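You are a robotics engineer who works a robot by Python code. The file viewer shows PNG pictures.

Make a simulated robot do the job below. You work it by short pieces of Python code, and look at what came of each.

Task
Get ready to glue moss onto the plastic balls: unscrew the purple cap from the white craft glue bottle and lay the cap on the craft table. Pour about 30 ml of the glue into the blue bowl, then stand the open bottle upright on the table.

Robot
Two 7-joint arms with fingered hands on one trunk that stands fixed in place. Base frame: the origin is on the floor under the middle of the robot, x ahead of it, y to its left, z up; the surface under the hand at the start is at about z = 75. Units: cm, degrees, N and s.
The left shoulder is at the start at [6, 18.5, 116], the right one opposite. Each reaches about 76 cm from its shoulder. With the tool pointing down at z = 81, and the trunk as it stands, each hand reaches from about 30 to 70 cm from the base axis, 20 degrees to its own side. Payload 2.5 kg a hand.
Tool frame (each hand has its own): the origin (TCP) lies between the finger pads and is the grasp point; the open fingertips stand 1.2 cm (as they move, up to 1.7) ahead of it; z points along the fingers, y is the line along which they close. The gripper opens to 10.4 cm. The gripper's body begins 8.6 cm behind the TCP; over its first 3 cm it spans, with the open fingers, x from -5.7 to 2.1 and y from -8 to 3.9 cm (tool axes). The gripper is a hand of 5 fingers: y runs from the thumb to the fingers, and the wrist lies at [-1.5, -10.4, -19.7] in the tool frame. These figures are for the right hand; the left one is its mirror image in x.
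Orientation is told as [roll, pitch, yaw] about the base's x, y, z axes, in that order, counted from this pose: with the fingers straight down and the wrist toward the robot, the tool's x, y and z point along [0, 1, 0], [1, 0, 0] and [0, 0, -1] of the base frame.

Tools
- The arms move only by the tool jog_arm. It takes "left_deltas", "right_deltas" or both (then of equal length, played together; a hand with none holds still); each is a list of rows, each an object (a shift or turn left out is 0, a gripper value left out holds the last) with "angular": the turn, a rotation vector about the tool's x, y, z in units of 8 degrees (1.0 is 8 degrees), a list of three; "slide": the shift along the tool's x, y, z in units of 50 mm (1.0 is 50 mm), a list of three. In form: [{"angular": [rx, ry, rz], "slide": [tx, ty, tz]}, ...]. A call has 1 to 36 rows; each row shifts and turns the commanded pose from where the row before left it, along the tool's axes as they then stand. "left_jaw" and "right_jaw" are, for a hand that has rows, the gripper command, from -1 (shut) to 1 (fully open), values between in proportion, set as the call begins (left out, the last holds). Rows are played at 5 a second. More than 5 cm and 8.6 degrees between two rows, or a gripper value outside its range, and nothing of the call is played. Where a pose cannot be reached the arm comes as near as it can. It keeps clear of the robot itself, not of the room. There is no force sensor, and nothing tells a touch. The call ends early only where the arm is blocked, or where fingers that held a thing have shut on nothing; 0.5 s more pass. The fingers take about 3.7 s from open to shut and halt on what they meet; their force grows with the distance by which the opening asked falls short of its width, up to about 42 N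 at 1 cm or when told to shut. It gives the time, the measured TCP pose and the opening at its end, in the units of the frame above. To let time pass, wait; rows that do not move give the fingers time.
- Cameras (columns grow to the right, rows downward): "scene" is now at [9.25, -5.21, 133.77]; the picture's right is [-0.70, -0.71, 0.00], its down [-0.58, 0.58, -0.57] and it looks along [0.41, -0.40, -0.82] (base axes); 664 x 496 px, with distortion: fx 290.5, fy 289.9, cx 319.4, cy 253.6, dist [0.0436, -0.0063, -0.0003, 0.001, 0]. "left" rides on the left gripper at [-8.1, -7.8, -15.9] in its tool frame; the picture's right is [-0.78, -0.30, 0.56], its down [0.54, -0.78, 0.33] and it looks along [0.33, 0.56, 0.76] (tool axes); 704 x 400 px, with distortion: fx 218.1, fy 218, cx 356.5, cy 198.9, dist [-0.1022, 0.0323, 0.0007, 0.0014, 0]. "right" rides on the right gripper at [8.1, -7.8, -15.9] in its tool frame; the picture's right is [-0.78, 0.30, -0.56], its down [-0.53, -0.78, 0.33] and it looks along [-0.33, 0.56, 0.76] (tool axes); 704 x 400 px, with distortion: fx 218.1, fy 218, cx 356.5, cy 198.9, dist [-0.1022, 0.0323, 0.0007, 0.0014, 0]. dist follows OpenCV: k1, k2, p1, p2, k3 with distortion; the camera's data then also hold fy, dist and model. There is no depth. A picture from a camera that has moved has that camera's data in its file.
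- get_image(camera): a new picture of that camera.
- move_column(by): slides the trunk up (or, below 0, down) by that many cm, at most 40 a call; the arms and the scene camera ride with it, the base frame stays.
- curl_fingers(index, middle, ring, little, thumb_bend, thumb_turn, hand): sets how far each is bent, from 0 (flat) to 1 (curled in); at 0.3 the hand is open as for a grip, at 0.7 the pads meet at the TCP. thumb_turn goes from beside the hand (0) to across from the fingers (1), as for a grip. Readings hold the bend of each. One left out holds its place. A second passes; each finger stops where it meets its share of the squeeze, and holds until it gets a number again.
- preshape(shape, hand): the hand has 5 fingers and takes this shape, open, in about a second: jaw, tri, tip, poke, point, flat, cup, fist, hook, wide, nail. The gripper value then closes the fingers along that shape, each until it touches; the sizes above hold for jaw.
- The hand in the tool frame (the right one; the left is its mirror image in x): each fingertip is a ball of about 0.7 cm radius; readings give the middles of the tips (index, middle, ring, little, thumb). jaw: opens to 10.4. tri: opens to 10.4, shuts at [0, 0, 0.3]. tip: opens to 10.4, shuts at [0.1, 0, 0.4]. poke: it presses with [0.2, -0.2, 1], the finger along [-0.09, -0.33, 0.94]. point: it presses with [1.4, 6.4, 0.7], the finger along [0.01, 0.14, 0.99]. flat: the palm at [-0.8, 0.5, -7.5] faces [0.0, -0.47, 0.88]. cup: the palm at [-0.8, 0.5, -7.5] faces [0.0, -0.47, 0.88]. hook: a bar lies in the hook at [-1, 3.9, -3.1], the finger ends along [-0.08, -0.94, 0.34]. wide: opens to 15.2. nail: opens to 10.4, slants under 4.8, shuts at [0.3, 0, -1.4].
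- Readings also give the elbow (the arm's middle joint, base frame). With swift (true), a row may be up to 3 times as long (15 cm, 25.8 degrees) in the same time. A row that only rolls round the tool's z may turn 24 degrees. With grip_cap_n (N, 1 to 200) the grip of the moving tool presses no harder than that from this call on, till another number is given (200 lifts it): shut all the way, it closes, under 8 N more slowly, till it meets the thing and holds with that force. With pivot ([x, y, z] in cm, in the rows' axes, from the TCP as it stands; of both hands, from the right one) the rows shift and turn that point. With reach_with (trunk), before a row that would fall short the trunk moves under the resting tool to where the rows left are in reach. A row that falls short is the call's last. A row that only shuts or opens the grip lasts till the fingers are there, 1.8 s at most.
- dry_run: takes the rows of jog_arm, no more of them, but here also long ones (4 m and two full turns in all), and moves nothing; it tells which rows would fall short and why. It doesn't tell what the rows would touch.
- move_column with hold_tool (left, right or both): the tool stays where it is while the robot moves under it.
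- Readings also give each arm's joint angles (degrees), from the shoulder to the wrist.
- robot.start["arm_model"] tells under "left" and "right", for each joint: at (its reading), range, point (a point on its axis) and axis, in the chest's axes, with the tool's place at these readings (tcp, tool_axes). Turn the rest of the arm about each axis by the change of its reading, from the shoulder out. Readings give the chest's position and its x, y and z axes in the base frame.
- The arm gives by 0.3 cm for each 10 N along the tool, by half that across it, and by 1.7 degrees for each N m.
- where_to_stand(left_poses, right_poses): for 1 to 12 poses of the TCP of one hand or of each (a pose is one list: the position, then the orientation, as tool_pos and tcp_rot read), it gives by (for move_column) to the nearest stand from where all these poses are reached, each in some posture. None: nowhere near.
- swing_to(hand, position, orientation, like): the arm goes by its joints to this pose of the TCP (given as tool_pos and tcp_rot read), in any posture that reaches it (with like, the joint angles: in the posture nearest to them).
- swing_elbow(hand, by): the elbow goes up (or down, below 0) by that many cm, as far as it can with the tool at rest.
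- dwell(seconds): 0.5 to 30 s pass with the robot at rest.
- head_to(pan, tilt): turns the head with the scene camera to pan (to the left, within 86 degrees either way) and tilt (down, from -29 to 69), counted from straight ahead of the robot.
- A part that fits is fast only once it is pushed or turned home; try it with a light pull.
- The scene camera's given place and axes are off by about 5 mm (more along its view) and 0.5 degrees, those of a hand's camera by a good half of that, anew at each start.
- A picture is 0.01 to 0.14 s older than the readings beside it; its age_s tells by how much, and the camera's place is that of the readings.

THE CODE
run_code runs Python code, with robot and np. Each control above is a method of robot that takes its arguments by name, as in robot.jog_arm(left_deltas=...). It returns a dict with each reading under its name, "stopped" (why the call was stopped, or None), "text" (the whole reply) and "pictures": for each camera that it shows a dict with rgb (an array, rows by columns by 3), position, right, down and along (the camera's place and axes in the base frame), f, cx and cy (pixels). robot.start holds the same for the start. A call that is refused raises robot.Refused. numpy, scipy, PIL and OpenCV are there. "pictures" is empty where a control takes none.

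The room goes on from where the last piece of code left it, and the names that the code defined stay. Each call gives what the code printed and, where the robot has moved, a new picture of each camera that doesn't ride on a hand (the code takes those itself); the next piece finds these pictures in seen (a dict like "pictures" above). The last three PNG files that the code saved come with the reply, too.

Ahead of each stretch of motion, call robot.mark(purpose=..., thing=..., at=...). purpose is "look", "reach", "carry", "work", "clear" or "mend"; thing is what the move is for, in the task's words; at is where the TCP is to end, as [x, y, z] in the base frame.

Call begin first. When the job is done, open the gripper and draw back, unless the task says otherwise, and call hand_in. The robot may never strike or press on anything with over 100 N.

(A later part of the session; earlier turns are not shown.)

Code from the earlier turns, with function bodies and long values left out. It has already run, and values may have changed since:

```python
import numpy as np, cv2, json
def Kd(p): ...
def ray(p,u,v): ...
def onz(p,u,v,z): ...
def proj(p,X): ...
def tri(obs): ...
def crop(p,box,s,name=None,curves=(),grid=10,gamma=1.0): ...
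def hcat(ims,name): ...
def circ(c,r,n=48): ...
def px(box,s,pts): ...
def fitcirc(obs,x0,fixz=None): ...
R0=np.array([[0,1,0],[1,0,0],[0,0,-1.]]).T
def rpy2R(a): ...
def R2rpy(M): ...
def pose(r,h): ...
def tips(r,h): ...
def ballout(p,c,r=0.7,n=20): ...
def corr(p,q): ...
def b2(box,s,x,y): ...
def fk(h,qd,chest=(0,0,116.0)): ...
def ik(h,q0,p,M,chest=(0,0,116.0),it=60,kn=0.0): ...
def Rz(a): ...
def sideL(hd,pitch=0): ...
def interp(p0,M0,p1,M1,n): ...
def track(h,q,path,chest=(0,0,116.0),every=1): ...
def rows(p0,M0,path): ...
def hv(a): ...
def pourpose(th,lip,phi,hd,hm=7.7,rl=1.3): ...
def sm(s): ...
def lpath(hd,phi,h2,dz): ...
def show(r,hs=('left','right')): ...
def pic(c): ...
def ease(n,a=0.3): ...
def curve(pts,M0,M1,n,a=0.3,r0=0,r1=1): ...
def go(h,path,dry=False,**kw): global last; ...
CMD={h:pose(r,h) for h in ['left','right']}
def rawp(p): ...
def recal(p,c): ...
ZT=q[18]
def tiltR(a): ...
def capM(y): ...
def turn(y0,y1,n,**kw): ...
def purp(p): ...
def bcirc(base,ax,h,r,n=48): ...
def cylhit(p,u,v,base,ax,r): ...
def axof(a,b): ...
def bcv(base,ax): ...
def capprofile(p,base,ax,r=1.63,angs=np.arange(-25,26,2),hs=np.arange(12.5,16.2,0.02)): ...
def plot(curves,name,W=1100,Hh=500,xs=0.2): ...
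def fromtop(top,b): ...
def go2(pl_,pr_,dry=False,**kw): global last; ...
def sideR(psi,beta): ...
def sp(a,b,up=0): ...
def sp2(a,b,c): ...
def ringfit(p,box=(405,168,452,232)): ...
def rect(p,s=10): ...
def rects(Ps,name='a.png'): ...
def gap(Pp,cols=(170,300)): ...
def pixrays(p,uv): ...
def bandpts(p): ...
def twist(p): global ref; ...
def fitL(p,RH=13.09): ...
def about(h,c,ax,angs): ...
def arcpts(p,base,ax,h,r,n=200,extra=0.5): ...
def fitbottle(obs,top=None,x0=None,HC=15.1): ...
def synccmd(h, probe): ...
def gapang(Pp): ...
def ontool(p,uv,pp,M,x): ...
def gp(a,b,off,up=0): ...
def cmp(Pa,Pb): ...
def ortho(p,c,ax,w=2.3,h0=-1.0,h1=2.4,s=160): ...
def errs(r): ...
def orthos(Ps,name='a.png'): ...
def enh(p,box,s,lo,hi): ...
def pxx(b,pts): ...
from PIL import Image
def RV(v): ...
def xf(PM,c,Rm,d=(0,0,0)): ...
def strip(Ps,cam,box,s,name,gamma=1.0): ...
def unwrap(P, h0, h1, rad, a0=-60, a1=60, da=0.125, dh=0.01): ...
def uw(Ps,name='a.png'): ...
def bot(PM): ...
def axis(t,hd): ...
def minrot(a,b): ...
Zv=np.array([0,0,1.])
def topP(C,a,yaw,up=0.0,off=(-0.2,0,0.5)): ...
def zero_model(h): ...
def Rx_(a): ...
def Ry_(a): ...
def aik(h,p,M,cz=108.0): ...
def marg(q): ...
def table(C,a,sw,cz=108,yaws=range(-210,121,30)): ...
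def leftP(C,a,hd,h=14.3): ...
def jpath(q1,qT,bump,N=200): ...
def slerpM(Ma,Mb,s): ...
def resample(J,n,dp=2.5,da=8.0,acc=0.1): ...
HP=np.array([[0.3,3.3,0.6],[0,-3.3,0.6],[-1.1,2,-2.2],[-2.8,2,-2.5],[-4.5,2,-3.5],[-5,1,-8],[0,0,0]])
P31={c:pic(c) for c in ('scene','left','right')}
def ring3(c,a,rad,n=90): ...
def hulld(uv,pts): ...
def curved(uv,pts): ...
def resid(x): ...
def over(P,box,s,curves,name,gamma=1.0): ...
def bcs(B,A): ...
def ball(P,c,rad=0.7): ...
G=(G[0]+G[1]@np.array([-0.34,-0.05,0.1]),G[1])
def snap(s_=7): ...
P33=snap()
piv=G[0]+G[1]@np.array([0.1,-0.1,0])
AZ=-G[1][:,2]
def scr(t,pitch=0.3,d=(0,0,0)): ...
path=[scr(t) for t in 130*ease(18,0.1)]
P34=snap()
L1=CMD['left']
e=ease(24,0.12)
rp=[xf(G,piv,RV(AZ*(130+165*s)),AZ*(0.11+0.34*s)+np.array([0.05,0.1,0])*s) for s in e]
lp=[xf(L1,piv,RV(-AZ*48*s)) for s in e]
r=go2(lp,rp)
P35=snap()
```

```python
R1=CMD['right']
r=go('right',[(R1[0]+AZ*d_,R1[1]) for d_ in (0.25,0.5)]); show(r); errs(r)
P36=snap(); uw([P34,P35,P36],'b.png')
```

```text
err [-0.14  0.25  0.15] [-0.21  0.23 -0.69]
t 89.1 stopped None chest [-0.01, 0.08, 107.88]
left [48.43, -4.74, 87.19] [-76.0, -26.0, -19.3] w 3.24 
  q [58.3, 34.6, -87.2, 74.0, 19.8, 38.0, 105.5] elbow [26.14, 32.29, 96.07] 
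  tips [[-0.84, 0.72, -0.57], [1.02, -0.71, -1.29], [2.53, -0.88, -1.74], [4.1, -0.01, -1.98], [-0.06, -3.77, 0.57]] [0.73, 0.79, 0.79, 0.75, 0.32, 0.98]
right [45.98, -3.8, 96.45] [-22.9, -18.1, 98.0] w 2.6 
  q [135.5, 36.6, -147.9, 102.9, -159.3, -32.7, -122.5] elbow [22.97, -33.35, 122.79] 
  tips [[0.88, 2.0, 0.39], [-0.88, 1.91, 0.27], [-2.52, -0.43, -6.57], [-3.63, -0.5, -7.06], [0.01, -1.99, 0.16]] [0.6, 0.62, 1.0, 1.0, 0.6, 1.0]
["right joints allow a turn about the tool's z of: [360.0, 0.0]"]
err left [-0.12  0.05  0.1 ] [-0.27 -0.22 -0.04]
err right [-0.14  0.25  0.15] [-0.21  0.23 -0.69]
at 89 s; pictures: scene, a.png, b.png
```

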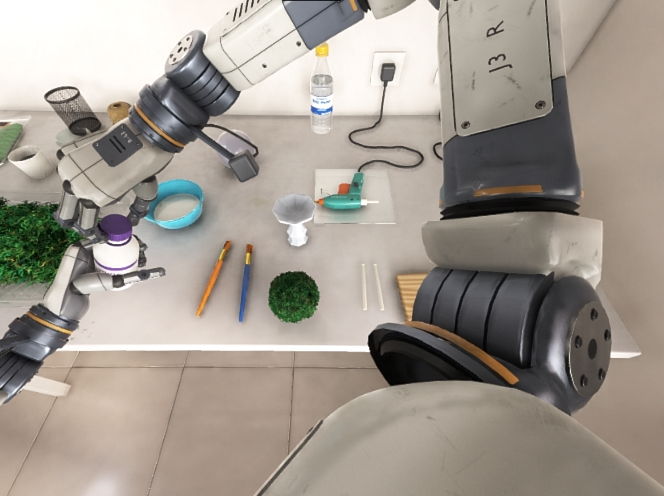

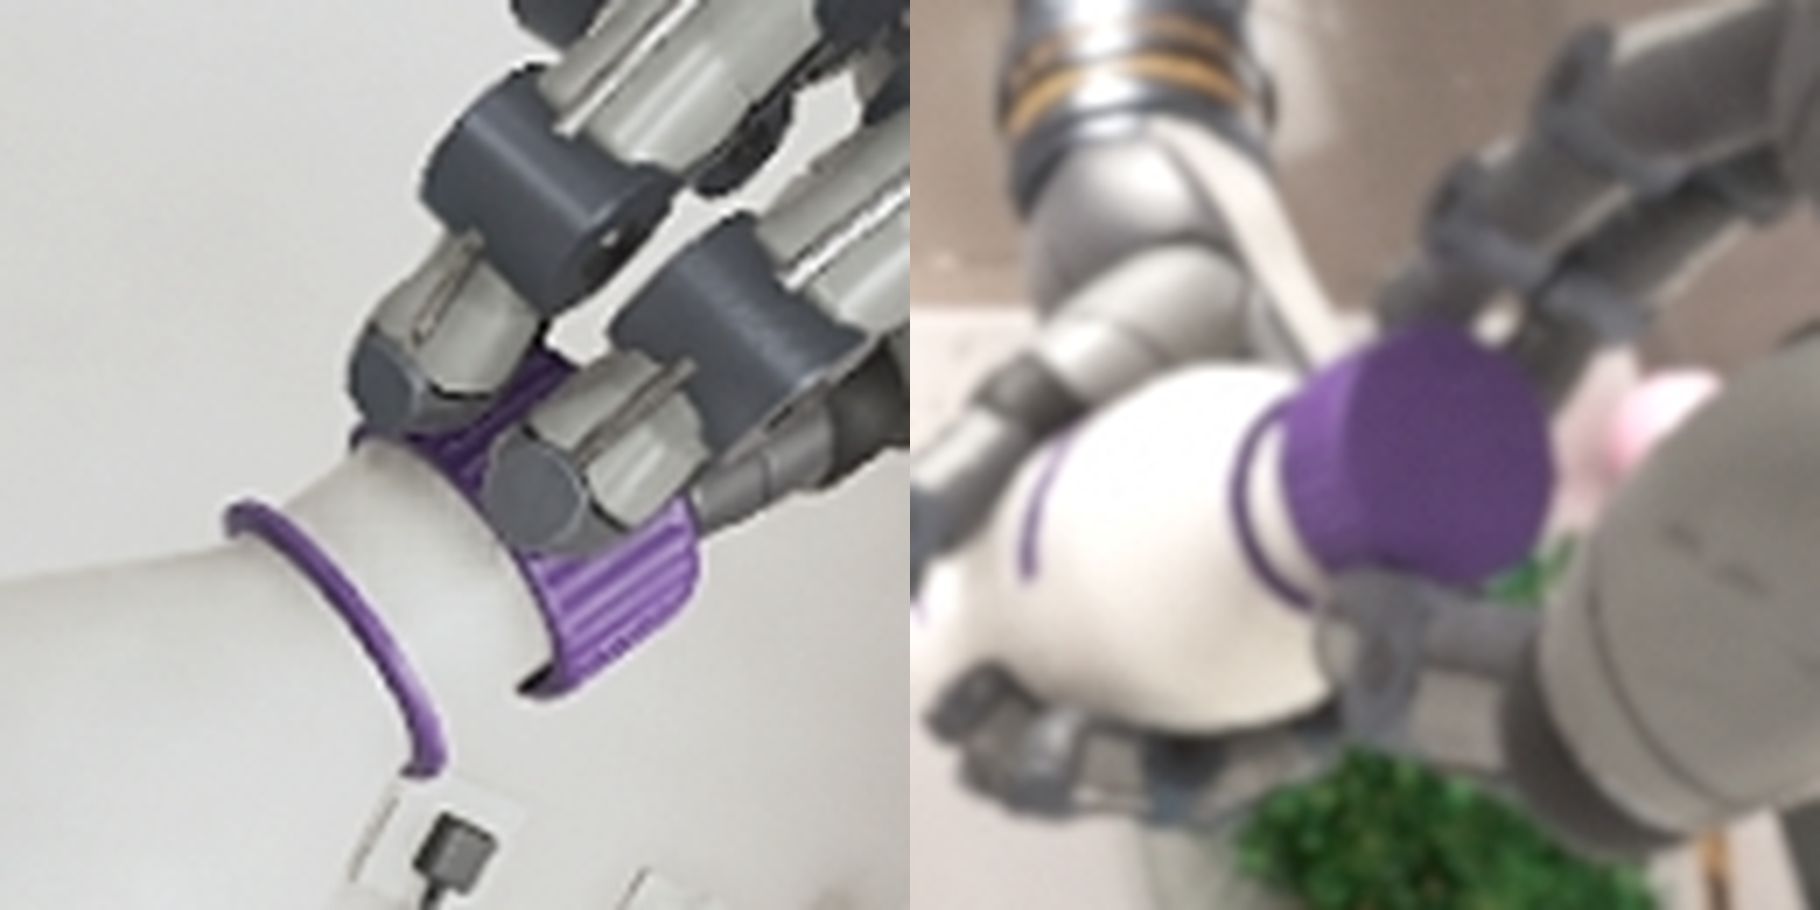

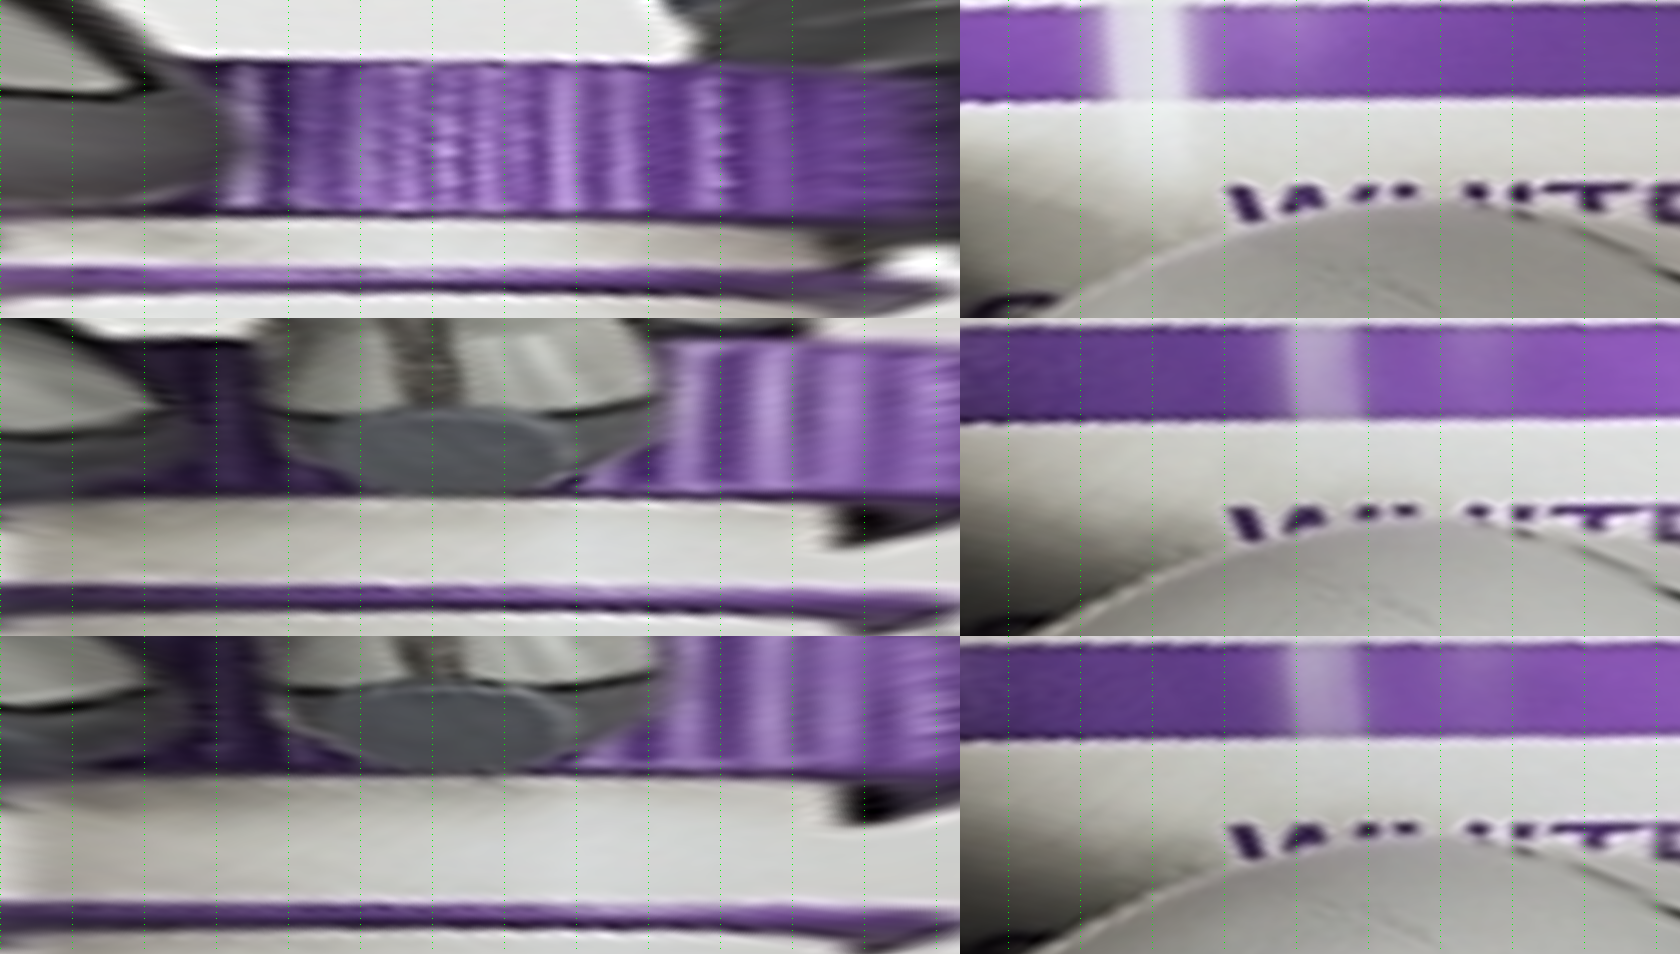

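```python
def bez(pts,s):
    pts=[np.array(p,float) for p in pts]
    while len(pts)>1: pts=[a*(1-s)+b*s for a,b in zip(pts[:-1],pts[1:])]
    return pts[0]
def sm(s,a,b): t=np.clip((s-a)/(b-a),0,1); return t*t*(3-2*t)
R1=CMD['right']; L1=CMD['left']
SPOT=np.array([52,-9.5,ZT]); MC=RV(Zv*20)@R0
J=[(R1[0]+AZ*1.6*s,R1[1]) for s in np.linspace(0,1,8)[:-1]]
for s in np.linspace(0,1,150):
    Mm=slerpM(np.eye(3),minrot(AZ,Zv),sm(s,0.25,0.95))
    M_=Mm@RV(AZ*-75*sm(s,-0.1,0.8))@R1[1]
    J.append((bez([R1[0]+AZ*1.6,R1[0]+AZ*6,[46,-10,97],SPOT+[0,0,14],SPOT+[0,0,3.0]],s),M_))
RP=resample(J,19,dp=2.2,acc=0.2); print(R2rpy(RP[-1][1]))
LT=leftP([52,5,98],axis(18,-100),-65)
LP=[L1,L1]+[(bez([L1[0],L1[0]-AZ*1.5,LT[0]],s),slerpM(L1[1],LT[1],sm(s,0.1,1))) for s in ease(12)]+[LT]*5
for i in range(19):
    b_,a_=bot(LP[i]); X=RP[i][0]+np.vstack([HP,[0,0,1.3]])@RP[i][1].T; Y=X-b_; hh=Y@a_; rr=np.linalg.norm(Y-np.outer(hh,a_),axis=1)
    cl=np.hypot(np.maximum(hh-15.0,0),np.maximum(rr-np.interp(hh,[10,13],[2.75,1.68]),0))
    lt=LP[i][0]+np.array(r['left_fingertips'])@LP[i][1].T
    print(i,RP[i][0].round(1),cl.min().round(1),cl.argmin(),np.linalg.norm(X[:,None]-lt,axis=2).min().round(1),b_.round(1))
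print(go2(LP,RP,dry=True))
track('right',r['right_joint angles'],RP,chest=(0,0,107.9),every=2)
track('left',r['left_joint angles'],LP,chest=(0,0,107.9),every=3)
def pourP(th,lip,phi,hd,hm=15.0,rl=1.3):
    a=axis(th,phi); dn=axis(th+90,phi)
    return leftP(np.array(lip,float)-rl*dn,a,hd,hm)
for phi,hd in ((-90,-50),(-85,-55),(-80,-50)):
    print(phi,hd)
    for th in (40,60,80,100,120,140):
        lip=[65.5,-13.5,max(84,82+15*np.cos(np.radians(th))+2)]
        Lp=pourP(th,lip,phi,hd); o=aik('left',*Lp)
        print(th,Lp[0].round(1),(o[2].round(0),o[0][0,10].round(0),o[1][10].round(0)) if o else None,(Lp[0]+Lp[1]@[-8.1,-7.8,-15.9]).round(0))
```

```text
[ 0.  0. 20.]
0 [46.  -4.2 96.6] 0.0 7 7.5 [51.4  1.4 82.6]
1 [45.7 -4.5 97.4] 0.6 7 8.4 [51.4  1.4 82.6]
2 [45.4 -4.9 98.2] 1.6 7 9.4 [51.5  1.4 82.6]
3 [45.1 -5.6 98.9] 2.7 7 10.3 [51.5  1.5 82.5]
4 [45.2 -6.3 98.9] 3.1 7 10.5 [51.7  1.7 82.4]
5 [45.5 -6.9 98.4] 3.3 7 10.3 [51.7  2.3 82.2]
6 [46.  -7.5 97.6] 3.5 0 10.0 [51.5  3.  82.1]
7 [46.5 -8.  96.6] 3.2 0 9.8 [51.3  3.9 82.2]
8 [47.2 -8.4 95.3] 4.3 0 9.1 [51.1  4.9 82.4]
9 [48.  -8.8 93.6] 6.7 0 8.8 [51.2  6.  82.7]
10 [48.9 -9.1 91.6] 9.4 0 8.4 [51.6  7.3 83.3]
11 [49.7 -9.3 89.4] 11.0 0 8.9 [52.2  8.4 83.9]
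12 [50.5 -9.4 87.2] 12.8 0 9.9 [52.6  9.1 84.3]
13 [51.1 -9.5 85. ] 13.9 0 11.1 [52.8  9.4 84.4]
14 [51.6 -9.5 82.7] 14.7 0 12.3 [52.8  9.4 84.4]
15 [51.9 -9.5 80.6] 15.3 0 13.4 [52.8  9.4 84.4]
16 [52.  -9.5 79.1] 15.8 0 14.1 [52.8  9.4 84.4]
17 [52.  -9.5 78.1] 16.1 0 14.6 [52.8  9.4 84.4]
18 [52.  -9.5 77.8] 16.2 0 14.8 [52.8  9.4 84.4]
right hand would fall short: row 4, 8, 9 (row 4: joint 3, 5 at its end (1 is at the shoulder); short by 1.2 cm and 8.0 degrees; another posture of the arm reaches the last pose; with reach_with the robot looks for a place from which the rows are in reach)
left fingertips at the last pose, as now bent (base frame): [[54.5, 4.4, 91.1], [53.6, 4.8, 89.0], [53.7, 5.4, 87.5], [54.8, 6.3, 86.4], [51.3, 1.7, 88.8]]
right fingertips at the last pose, as now bent (base frame): [[53.3, -7.9, 77.6], [53.8, -9.6, 77.7], [52.2, -11.9, 84.6], [52.5, -13.1, 85.1], [49.7, -10.1, 77.7]]
1 [ 137.   39. -147.  103. -163.  -34. -119.] err 0.000 elbow [ 22. -34. 123.] wrist [ 42. -21. 112.]
3 [ 140.   45. -147.  110. -164.  -25. -109.] err 0.016 elbow [ 20. -37. 122.] wrist [ 39. -22. 112.]
5 [ 141.   51. -147.  117. -164.  -12. -100.] err 0.020 elbow [ 19. -39. 121.] wrist [ 37. -23. 111.]
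7 [ 140.   51. -147.  120.  -93.    3. -158.] err 0.000 elbow [ 19. -39. 120.] wrist [ 36. -22. 110.]
9 [ 126.   53. -131.  119. -117.   24. -126.] err 0.000 elbow [ 21. -39. 117.] wrist [ 36. -20. 109.]
11 [ 120.   44. -129.  113. -118.   34. -115.] err 0.000 elbow [ 24. -36. 117.] wrist [ 39. -17. 107.]
13 [ 115.   37. -131.  105. -116.   35. -114.] err 0.000 elbow [ 27. -33. 116.] wrist [ 41. -15. 104.]
15 [ 108.   33. -132.   99. -119.   33. -113.] err 0.000 elbow [ 29. -32. 114.] wrist [ 43. -14. 100.]
17 [ 104.   32. -131.   97. -123.   32. -110.] err 0.000 elbow [ 29. -32. 112.] wrist [ 43. -14.  98.]
18 [ 103.   32. -131.   96. -124.   32. -110.] err 0.000 elbow [ 29. -32. 112.] wrist [ 43. -14.  98.]
2 [ 59.  35. -87.  74.  20.  38. 106.] err 0.000 elbow [26. 32. 96.] wrist [45. 17. 86.]
5 [ 56.  36. -85.  75.  22.  36. 103.] err 0.000 elbow [25. 33. 95.] wrist [44. 18. 85.]
8 [ 33.  37. -58.  89.  36.  18.  79.] err 0.000 elbow [19. 33. 89.] wrist [39. 17. 84.]
11 [ 17.  28. -34.  96.  40.   6.  64.] err 0.000 elbow [15. 30. 85.] wrist [37. 17. 85.]
14 [ 18.  30. -34.  95.  40.   6.  65.] err 0.000 elbow [15. 31. 86.] wrist [38. 18. 86.]
17 [ 18.  30. -34.  95.  40.   6.  65.] err 0.000 elbow [15. 31. 86.] wrist [38. 18. 86.]
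18 [ 18.  30. -34.  95.  40.   6.  65.] err 0.000 elbow [15. 31. 86.] wrist [38. 18. 86.]
-90 -50
40 [68.3 -9.7 88.2] (array([49.,  1., 88.]), array([ 50.,  -3., -52.,  45.,  95.,  20., -10.]), array([27., 16., 92.])) [50. -6. 95.]
60 [68.3 -7.5 86. ] (array([49.,  3., 89.]), array([ 49.,   1., -51.,  53., 129.,  17., -61.]), array([27., 18., 91.])) [50. -7. 94.]
80 [68.3 -5.9 83.5] (array([49.,  3., 90.]), array([  49.,    2.,  -50.,   54.,  151.,   21., -102.]), array([27., 18., 91.])) [50. -8. 91.]
100 [68.3 -5.3 83.7] (array([49.,  1., 93.]), array([  52.,   -1.,  -51.,   56.,  163.,   32., -131.]), array([28., 17., 92.])) [ 50. -10.  90.]
120 [68.3 -5.7 86.5] (array([49., -3., 97.]), array([  58.,   -6.,  -52.,   54.,  166.,   44., -152.]), array([29., 14., 95.])) [ 50. -12.  91.]
140 [68.3 -7.  89. ] (array([ 49.,  -8., 100.]), array([  64.,  -16.,  -52.,   41.,  163.,   51., -167.]), array([30.,  9., 98.])) [ 50. -14.  91.]
-85 -55
40 [67.4 -9.9 88. ] (array([48.,  2., 89.]), array([ 49.,   0., -51.,  53., 127.,  16., -38.]), array([27., 17., 91.])) [51. -6. 97.]
60 [67.2 -7.5 85.6] (array([48.,  3., 91.]), array([ 49.,   3., -50.,  60., 163.,  23., -91.]), array([27., 18., 91.])) [51. -7. 96.]
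80 [67.1 -5.8 83. ] (array([48.,  2., 93.]), array([  51.,    2.,  -50.,   59.,  172.,   34., -116.]), array([28., 18., 92.])) [51. -8. 93.]
100 [67.  -5.1 83.2] (array([49., -1., 95.]), array([  55.,   -3.,  -51.,   56.,  172.,   46., -134.]), array([29., 16., 94.])) [ 51. -11.  93.]
120 [67.  -5.3 86.1] (array([49., -6., 99.]), array([  63.,  -12.,  -51.,   47.,  170.,   57., -149.]), array([30., 11., 97.])) [ 51. -14.  93.]
140 [67.2 -6.5 88.7] None [ 52. -18.  93.]
-80 -50
40 [67.1 -9.7 88. ] (array([47.,  0., 89.]), array([ 48.,  -0., -53.,  56., 129.,  25., -40.]), array([27., 17., 91.])) [50. -7. 97.]
60 [66.7 -7.4 85.6] (array([47.,  1., 91.]), array([ 48.,   3., -52.,  63., 156.,  31., -83.]), array([27., 18., 91.])) [50. -8. 96.]
80 [66.4 -5.7 83. ] (array([47.,  0., 93.]), array([  50.,    1.,  -52.,   62.,  165.,   40., -108.]), array([27., 17., 91.])) [ 50. -10.  93.]
100 [66.3 -5.  83.2] (array([48., -3., 95.]), array([  55.,   -4.,  -53.,   58.,  167.,   52., -128.]), array([29., 15., 93.])) [ 51. -12.  93.]
120 [66.3 -5.2 86.1] (array([49., -7., 99.]), array([  63.,  -14.,  -52.,   45.,  166.,   61., -144.]), array([30., 10., 97.])) [ 51. -16.  93.]
140 [66.5 -6.4 88.7] None [ 52. -19.  93.]
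at 89 s; pictures: scene
```

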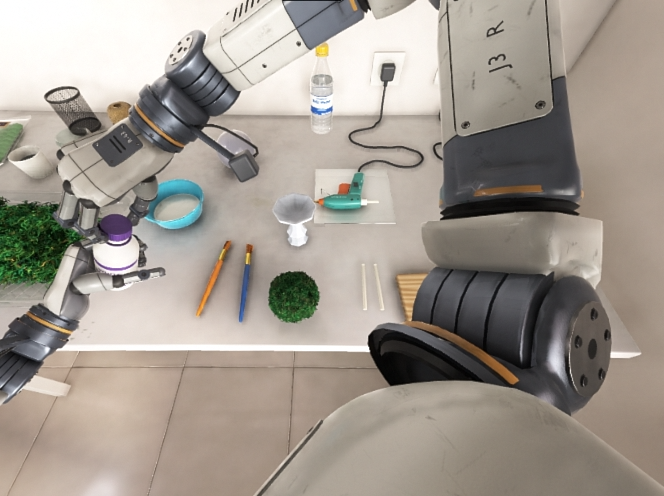

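```python
LT=leftP([50,3,96],axis(24,-120),-55)
def mk(t0,t1,up,c2,yaw=75,n=20):
    J=[(R1[0]+AZ*0.5*s,R1[1]) for s in np.linspace(0,1,8)[:-1]]
    for s in np.linspace(0,1,150):
        Mm=slerpM(np.eye(3),minrot(AZ,Zv),sm(s,t0,t1))
        M_=Mm@RV(AZ*-yaw*(1-(1-min(s/0.85,1))**1.5))@R1[1]
        J.append((bez([R1[0]+AZ*0.5,R1[0]+AZ*up,c2,SPOT+[0,0,16],SPOT+[0,0,3.0]],s),M_))
    RP=resample(J,n,dp=2.4,acc=0.2)
    LP=[(bez([L1[0],L1[0]-AZ*4,LT[0]],s),slerpM(L1[1],LT[1],sm(s,0.12,1))) for s in ease(13,0.2)]+[LT]*(n-13)
    return LP,RP
def clr(LP,RP):
    o=[]
    for i in range(len(LP)):
        b_,a_=bot(LP[i]); X=RP[i][0]+np.vstack([HP,[0,0,1.3]])@RP[i][1].T; Y=X-b_; hh=Y@a_; rr=np.linalg.norm(Y-np.outer(hh,a_),axis=1)
        cl=np.hypot(np.maximum(hh-15.0,0),np.maximum(rr-np.interp(hh,[10,13],[2.75,1.68]),0)); o.append(round(float(cl.min()),1))
    return o
for args in [(0.05,0.7,2.5,[47,-8,97]),(0.3,0.95,1.5,[47,-7,97]),(0.0,0.5,2.5,[47,-8,97])]:
    LP,RP=mk(*args); print(args,go2(LP,RP,dry=True).split('\n')[0]); print(clr(LP,RP))
print([bot(x)[0].round(1).tolist() for x in LP[:13]])
track('left',r['left_joint angles'],LP,chest=(0,0,107.9),every=3)
```

```text
(0.05, 0.7, 2.5, [47, -8, 97]) right hand would fall short: row 6, 7, 8, 9, 10, 11 (row 6: joint 3, 5 at its end (1 is at the shoulder); short by 0.4 cm and 4.0 degrees; another posture of the arm reaches the last pose; with reach_with the robot looks for a place from which the rows are in reach)
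[0.0, 0.5, 1.4, 2.2, 2.9, 3.3, 3.6, 3.3, 3.4, 4.6, 6.9, 9.0, 9.9, 10.9, 12.0, 12.9, 13.6, 14.1, 14.4, 14.5]
(0.3, 0.95, 1.5, [47, -7, 97]) every row is in reach
[0.0, 0.5, 1.2, 1.9, 2.4, 2.8, 3.2, 3.3, 3.5, 4.6, 6.7, 8.7, 9.7, 10.8, 11.9, 12.9, 13.6, 14.1, 14.4, 14.5]
(0.0, 0.5, 2.5, [47, -8, 97]) right hand would fall short: row 5, 6, 7, 8, 9, 10 (row 5: joint 3, 5 at its end (1 is at the shoulder); short by 0.4 cm and 8.0 degrees; another posture of the arm reaches the last pose; with reach_with the robot looks for a place from which the rows are in reach)
[0.0, 0.5, 1.4, 2.2, 2.8, 3.3, 3.3, 3.0, 3.1, 4.4, 6.8, 8.9, 9.8, 10.9, 11.9, 12.8, 13.6, 14.1, 14.4, 14.5]
[[51.5, 1.5, 82.5], [51.7, 1.6, 82.2], [51.9, 2.0, 81.7], [52.1, 2.5, 81.3], [52.0, 3.1, 81.0], [51.9, 3.8, 80.9], [51.8, 4.4, 80.8], [51.7, 5.1, 80.9], [51.7, 5.7, 81.2], [51.9, 6.4, 81.6], [52.4, 7.3, 82.3], [52.8, 7.8, 82.8], [52.9, 8.0, 82.9]]
2 [ 58.  34. -88.  71.  20.  40. 106.] err 0.000 elbow [26. 32. 95.] wrist [45. 18. 85.]
5 [ 43.  36. -72.  78.  28.  31.  87.] err 0.000 elbow [22. 33. 92.] wrist [41. 18. 82.]
8 [ 20.  27. -45.  86.  38.  24.  57.] err 0.000 elbow [16. 29. 85.] wrist [37. 15. 80.]
11 [ 14.  21. -34.  88.  40.  22.  48.] err 0.000 elbow [14. 27. 83.] wrist [37. 14. 81.]
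14 [ 15.  21. -34.  88.  40.  22.  48.] err 0.000 elbow [14. 27. 84.] wrist [37. 15. 81.]
17 [ 15.  21. -34.  88.  40.  22.  48.] err 0.000 elbow [14. 27. 84.] wrist [37. 15. 81.]
19 [ 15.  21. -34.  88.  40.  22.  48.] err 0.000 elbow [14. 27. 84.] wrist [37. 15. 81.]
at 89 s; pictures: scene
```

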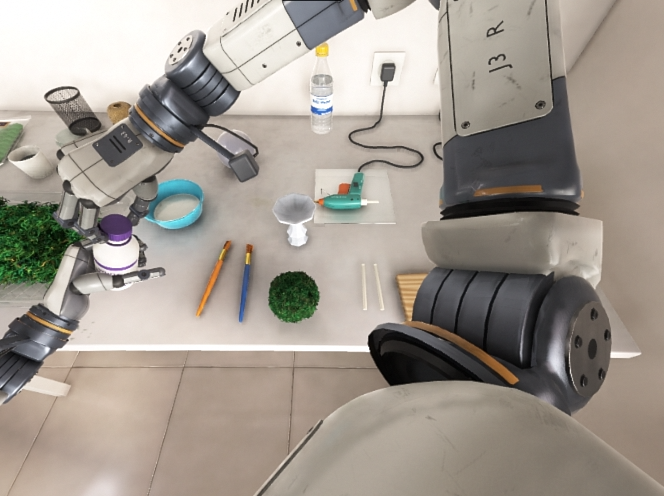

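```python
LP,RP=mk(0.3,0.95,1.5,[47,-7,97])
robot.mark(purpose='carry',thing='purple cap',at=[52,-9.5,76.2])
r=go2(LP,RP); show(r)
P37=snap()
Image.fromarray(P37['left']['rgb']).resize((1408,800),Image.LANCZOS).save('l.png')
over(P37['scene'],(10,170,230,330),6,[],'b.png',1.6);
```

```text
err left [ 0.02 -0.1  -0.17] [ 0.04  0.04 -0.14]
err right [-0.2   0.01  0.01] [-0.04  0.41 -0.8 ]
t 93.6 stopped None chest [-0.01, 0.08, 107.95]
left [54.12, 2.29, 88.53] [-91.5, -32.5, 33.1] w 3.24 
  q [15.1, 21.6, -35.1, 87.8, 42.2, 22.3, 46.6] elbow [14.12, 27.37, 83.69] 
  tips [[-0.84, 0.72, -0.57], [1.02, -0.71, -1.29], [2.53, -0.88, -1.74], [4.1, -0.01, -1.98], [-0.28, -3.87, 0.56]] [0.73, 0.79, 0.79, 0.75, 0.32, 0.98]
right [51.8, -9.49, 77.84] [0.1, 0.4, 19.2] w 2.63 
  q [98.0, 35.4, -123.0, 97.0, -124.7, 37.7, -114.5] elbow [29.16, -32.79, 109.99] 
  tips [[0.84, 2.13, 0.43], [-0.89, 1.96, 0.42], [-2.52, -0.43, -6.57], [-3.63, -0.5, -7.06], [0.03, -2.08, 0.23]] [0.59, 0.61, 1.0, 1.0, 0.59, 1.0]
["left joints allow a turn about the tool's z of: [280.0, -20.0]", "right joints allow a turn about the tool's z of: [130.0, -10.0]"]
at 94 s; pictures: scene, a.png, l.png, b.png
```

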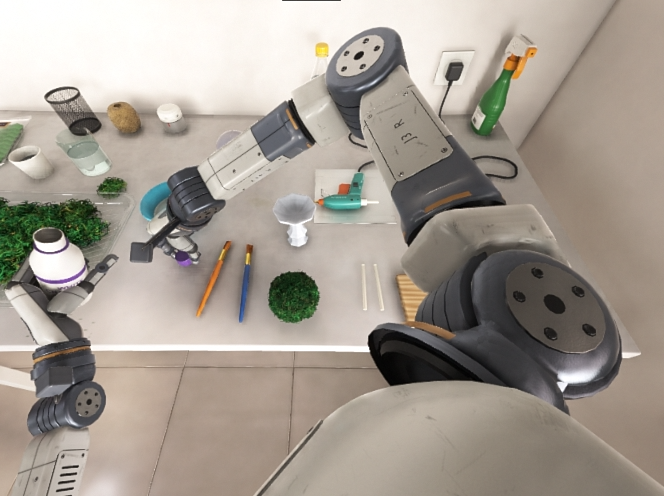

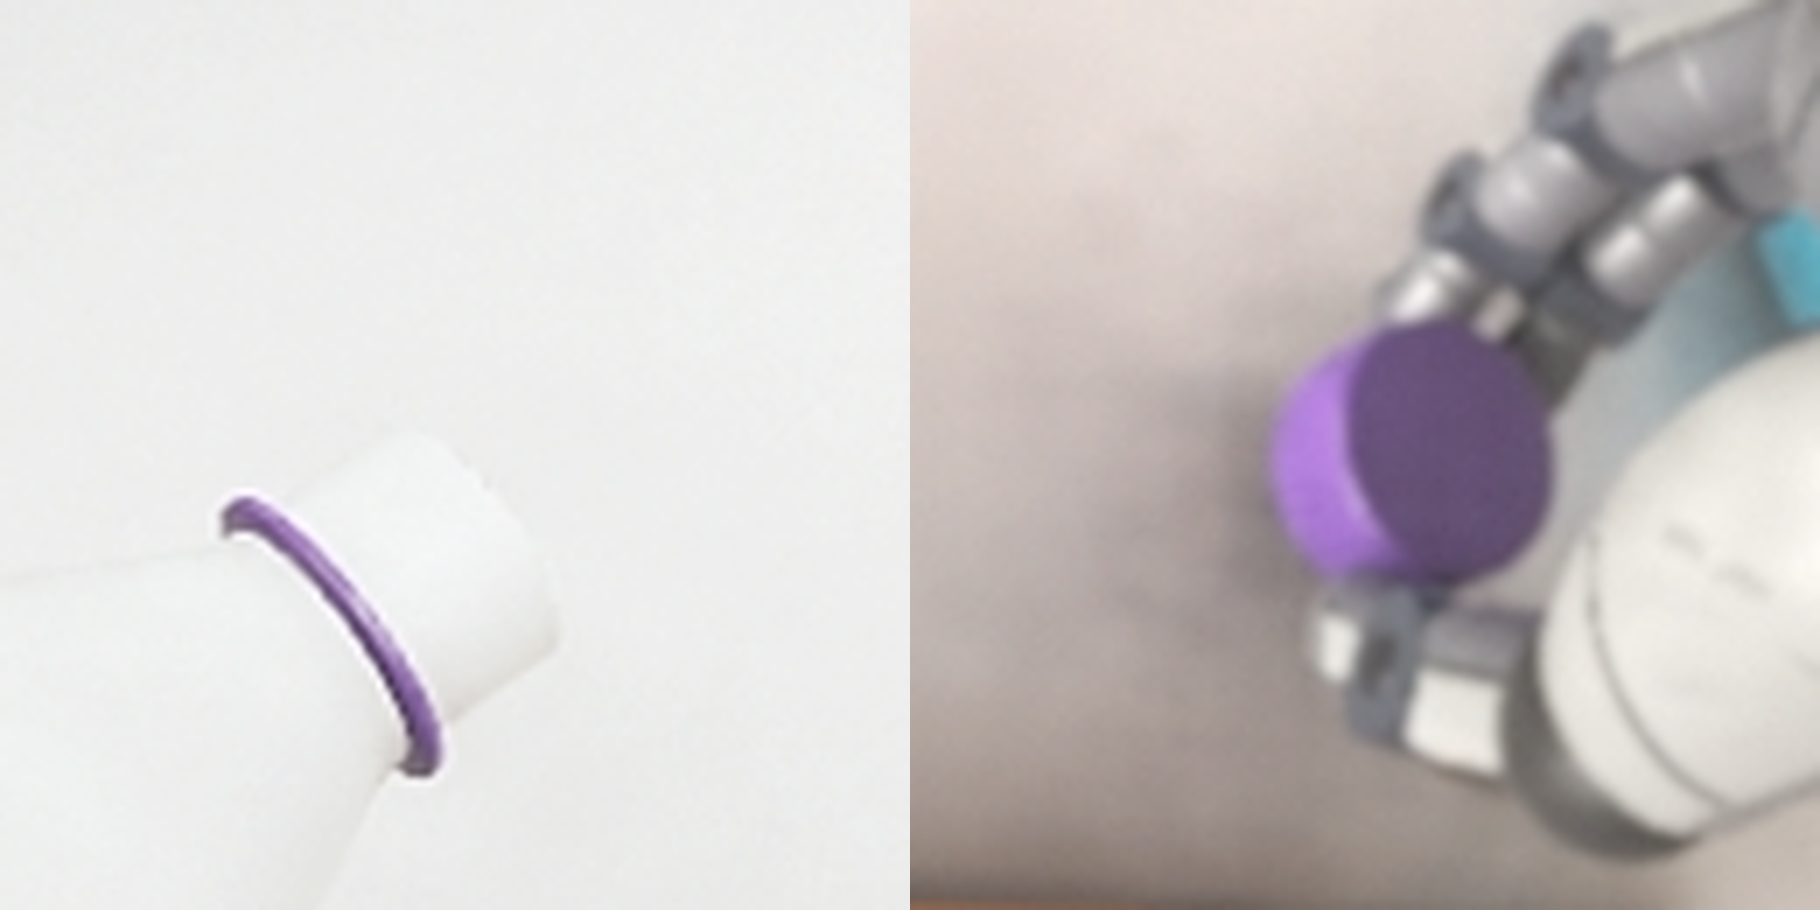

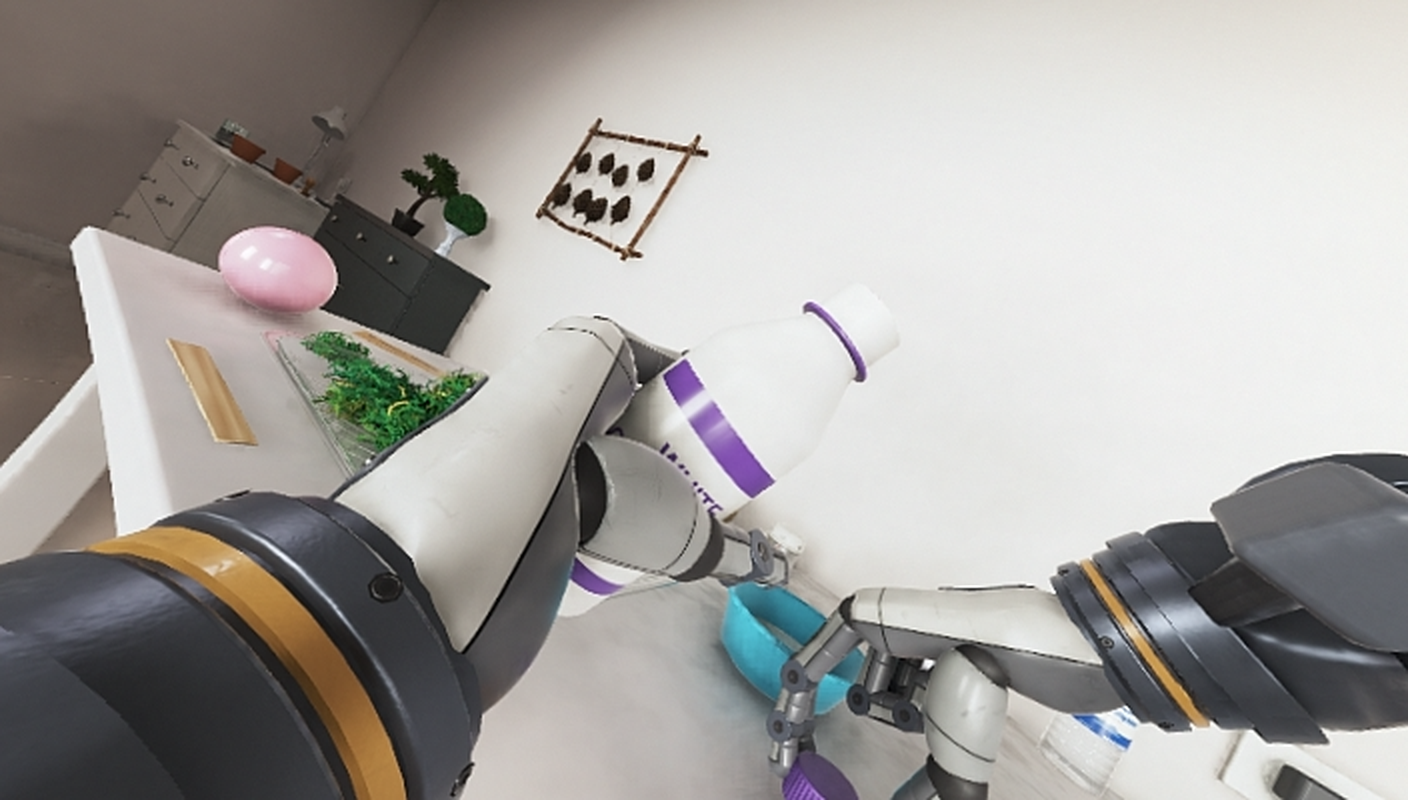

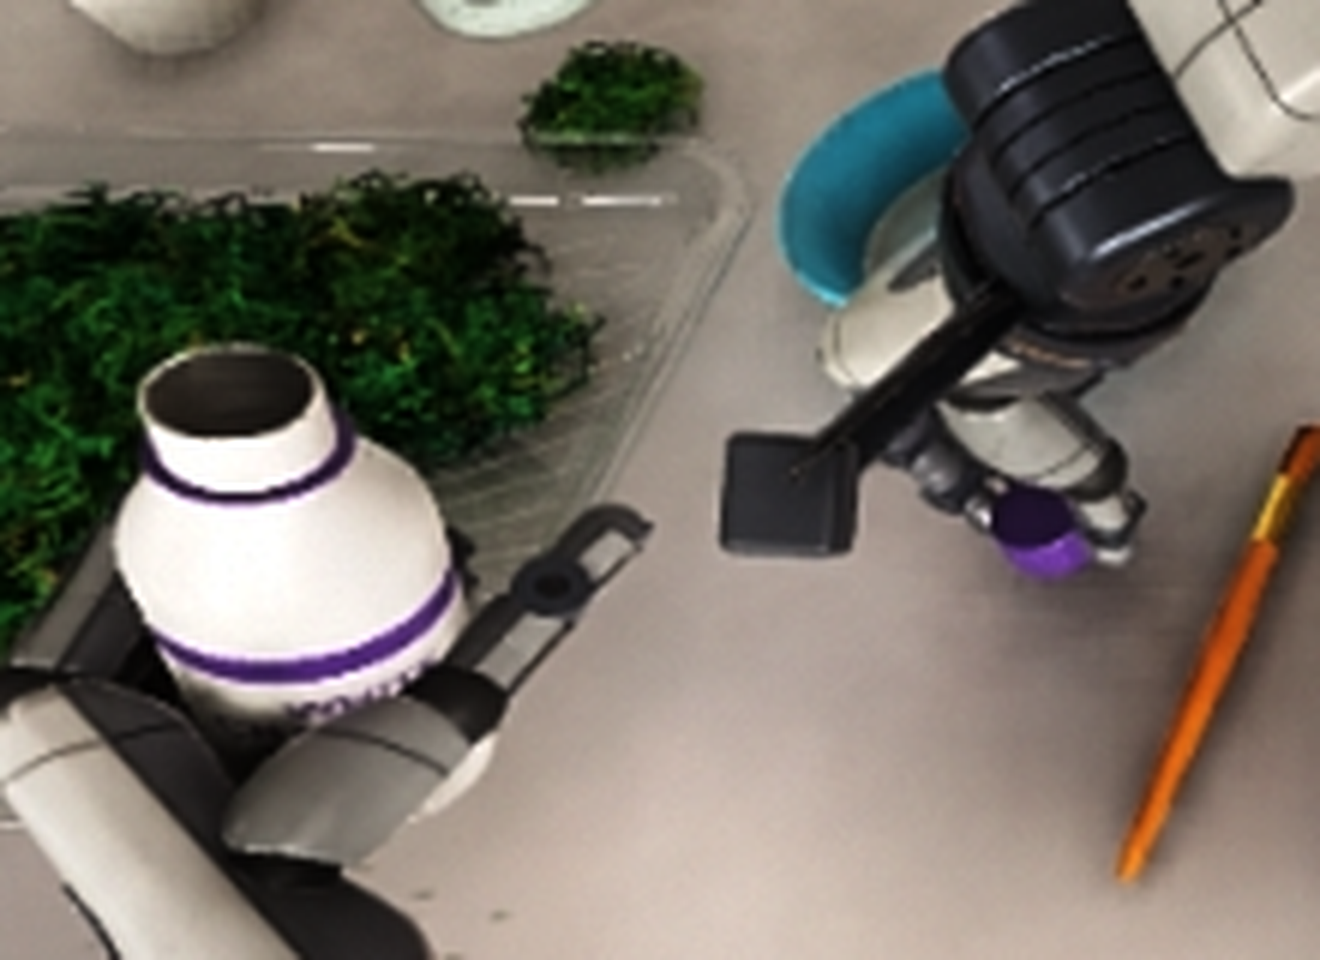

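```python
R1=CMD['right']
r=go('right',[(R1[0]-Zv*1.75*s,R1[1]) for s in ease(4)]); show(r); errs(r)
P38=snap()
WP=np.array([57,-29,83.])
robot.mark(purpose='clear',thing='purple cap',at=[float(v) for v in WP])
r=go('right',[CMD['right']],right_jaw=-0.05); print(r['right_gripper_width'])
R1=CMD['right']; MW=RV(Zv*8)@R0
J=[(bez([R1[0],R1[0]+[0,0,8],[51,-20,84],WP],s),slerpM(R1[1],MW,sm(s,0.2,1))) for s in np.linspace(0,1,100)]
RP=resample(J,11,acc=0.3)
t=go('right',RP,dry=True); print(t)
if r['right_gripper_width']>4 and t.startswith('every'):
    r=go('right',RP); show(r)
P39={c:pic(c) for c in ('scene','left','right')}
Image.fromarray(P39['right']['rgb']).resize((1408,800),Image.LANCZOS).save('r.png')
over(P39['right'],(190,40,350,190),7,[],'b.png',1.0);
```

```text
err [-0.33  0.1   0.23] [-0.13  0.38 -0.8 ]
t 94.7 stopped None chest [-0.01, 0.08, 107.95]
left [54.13, 2.27, 88.54] [-91.5, -32.5, 33.1] w 3.24 
  q [15.1, 21.6, -35.1, 87.8, 42.2, 22.3, 46.6] elbow [14.12, 27.37, 83.69] 
  tips [[-0.84, 0.72, -0.57], [1.02, -0.71, -1.29], [2.53, -0.88, -1.74], [4.1, -0.01, -1.98], [-0.28, -3.87, 0.56]] [0.73, 0.79, 0.79, 0.75, 0.32, 0.98]
right [51.67, -9.4, 76.31] [0.0, 0.4, 19.2] w 2.63 
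  q [95.2, 34.9, -122.9, 95.7, -127.8, 36.9, -112.8] elbow [29.28, -32.61, 109.09] 
  tips [[0.84, 2.13, 0.43], [-0.89, 1.96, 0.42], [-2.52, -0.43, -6.57], [-3.63, -0.5, -7.06], [0.03, -2.08, 0.23]] [0.59, 0.61, 1.0, 1.0, 0.59, 1.0]
["right joints allow a turn about the tool's z of: [120.0, -10.0]"]
err left [ 0.03 -0.12 -0.16] [ 0.04  0.04 -0.14]
err right [-0.33  0.1   0.23] [-0.13  0.38 -0.8 ]
err [-0.34  0.11  0.21] [-0.04  0.41 -0.8 ]
4.95
max step 3.154939898921412 2.808024598320497
every row is in reach
right fingertips at the last pose, as now bent (base frame): [[59.5, -27.6, 82.7], [59.8, -29.4, 82.7], [56.2, -31.5, 88.7], [56.2, -32.7, 89.4], [53.3, -29.3, 82.8]]
err [-0.37  0.08  0.22] [ 0.06  0.31 -0.6 ]
t 98.8 stopped None chest [-0.01, 0.08, 107.86]
left [54.13, 2.27, 88.54] [-91.5, -32.5, 33.1] w 3.19 
  q [15.1, 21.5, -35.0, 88.0, 42.3, 22.0, 46.5] elbow [14.26, 27.22, 83.66] 
  tips [[-0.84, 0.72, -0.57], [1.02, -0.71, -1.29], [2.53, -0.88, -1.74], [4.1, -0.01, -1.98], [-0.28, -3.87, 0.56]] [0.73, 0.79, 0.79, 0.75, 0.32, 0.98]
right [56.63, -28.92, 83.22] [0.1, 0.3, 7.4] w 4.92 
  q [103.3, 54.4, -121.4, 80.9, -93.6, 36.3, -155.6] elbow [22.72, -39.28, 110.67] 
  tips [[0.88, 3.14, 0.38], [-0.91, 3.17, 0.34], [-2.45, -0.78, -5.55], [-3.6, -0.79, -6.18], [-0.02, -3.14, 0.26]] [0.51, 0.51, 0.95, 0.96, 0.5, 1.0]
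["right joints allow a turn about the tool's z of: [110.0, 0.0]"]
at 99 s; pictures: scene, a.png, r.png, b.png
```

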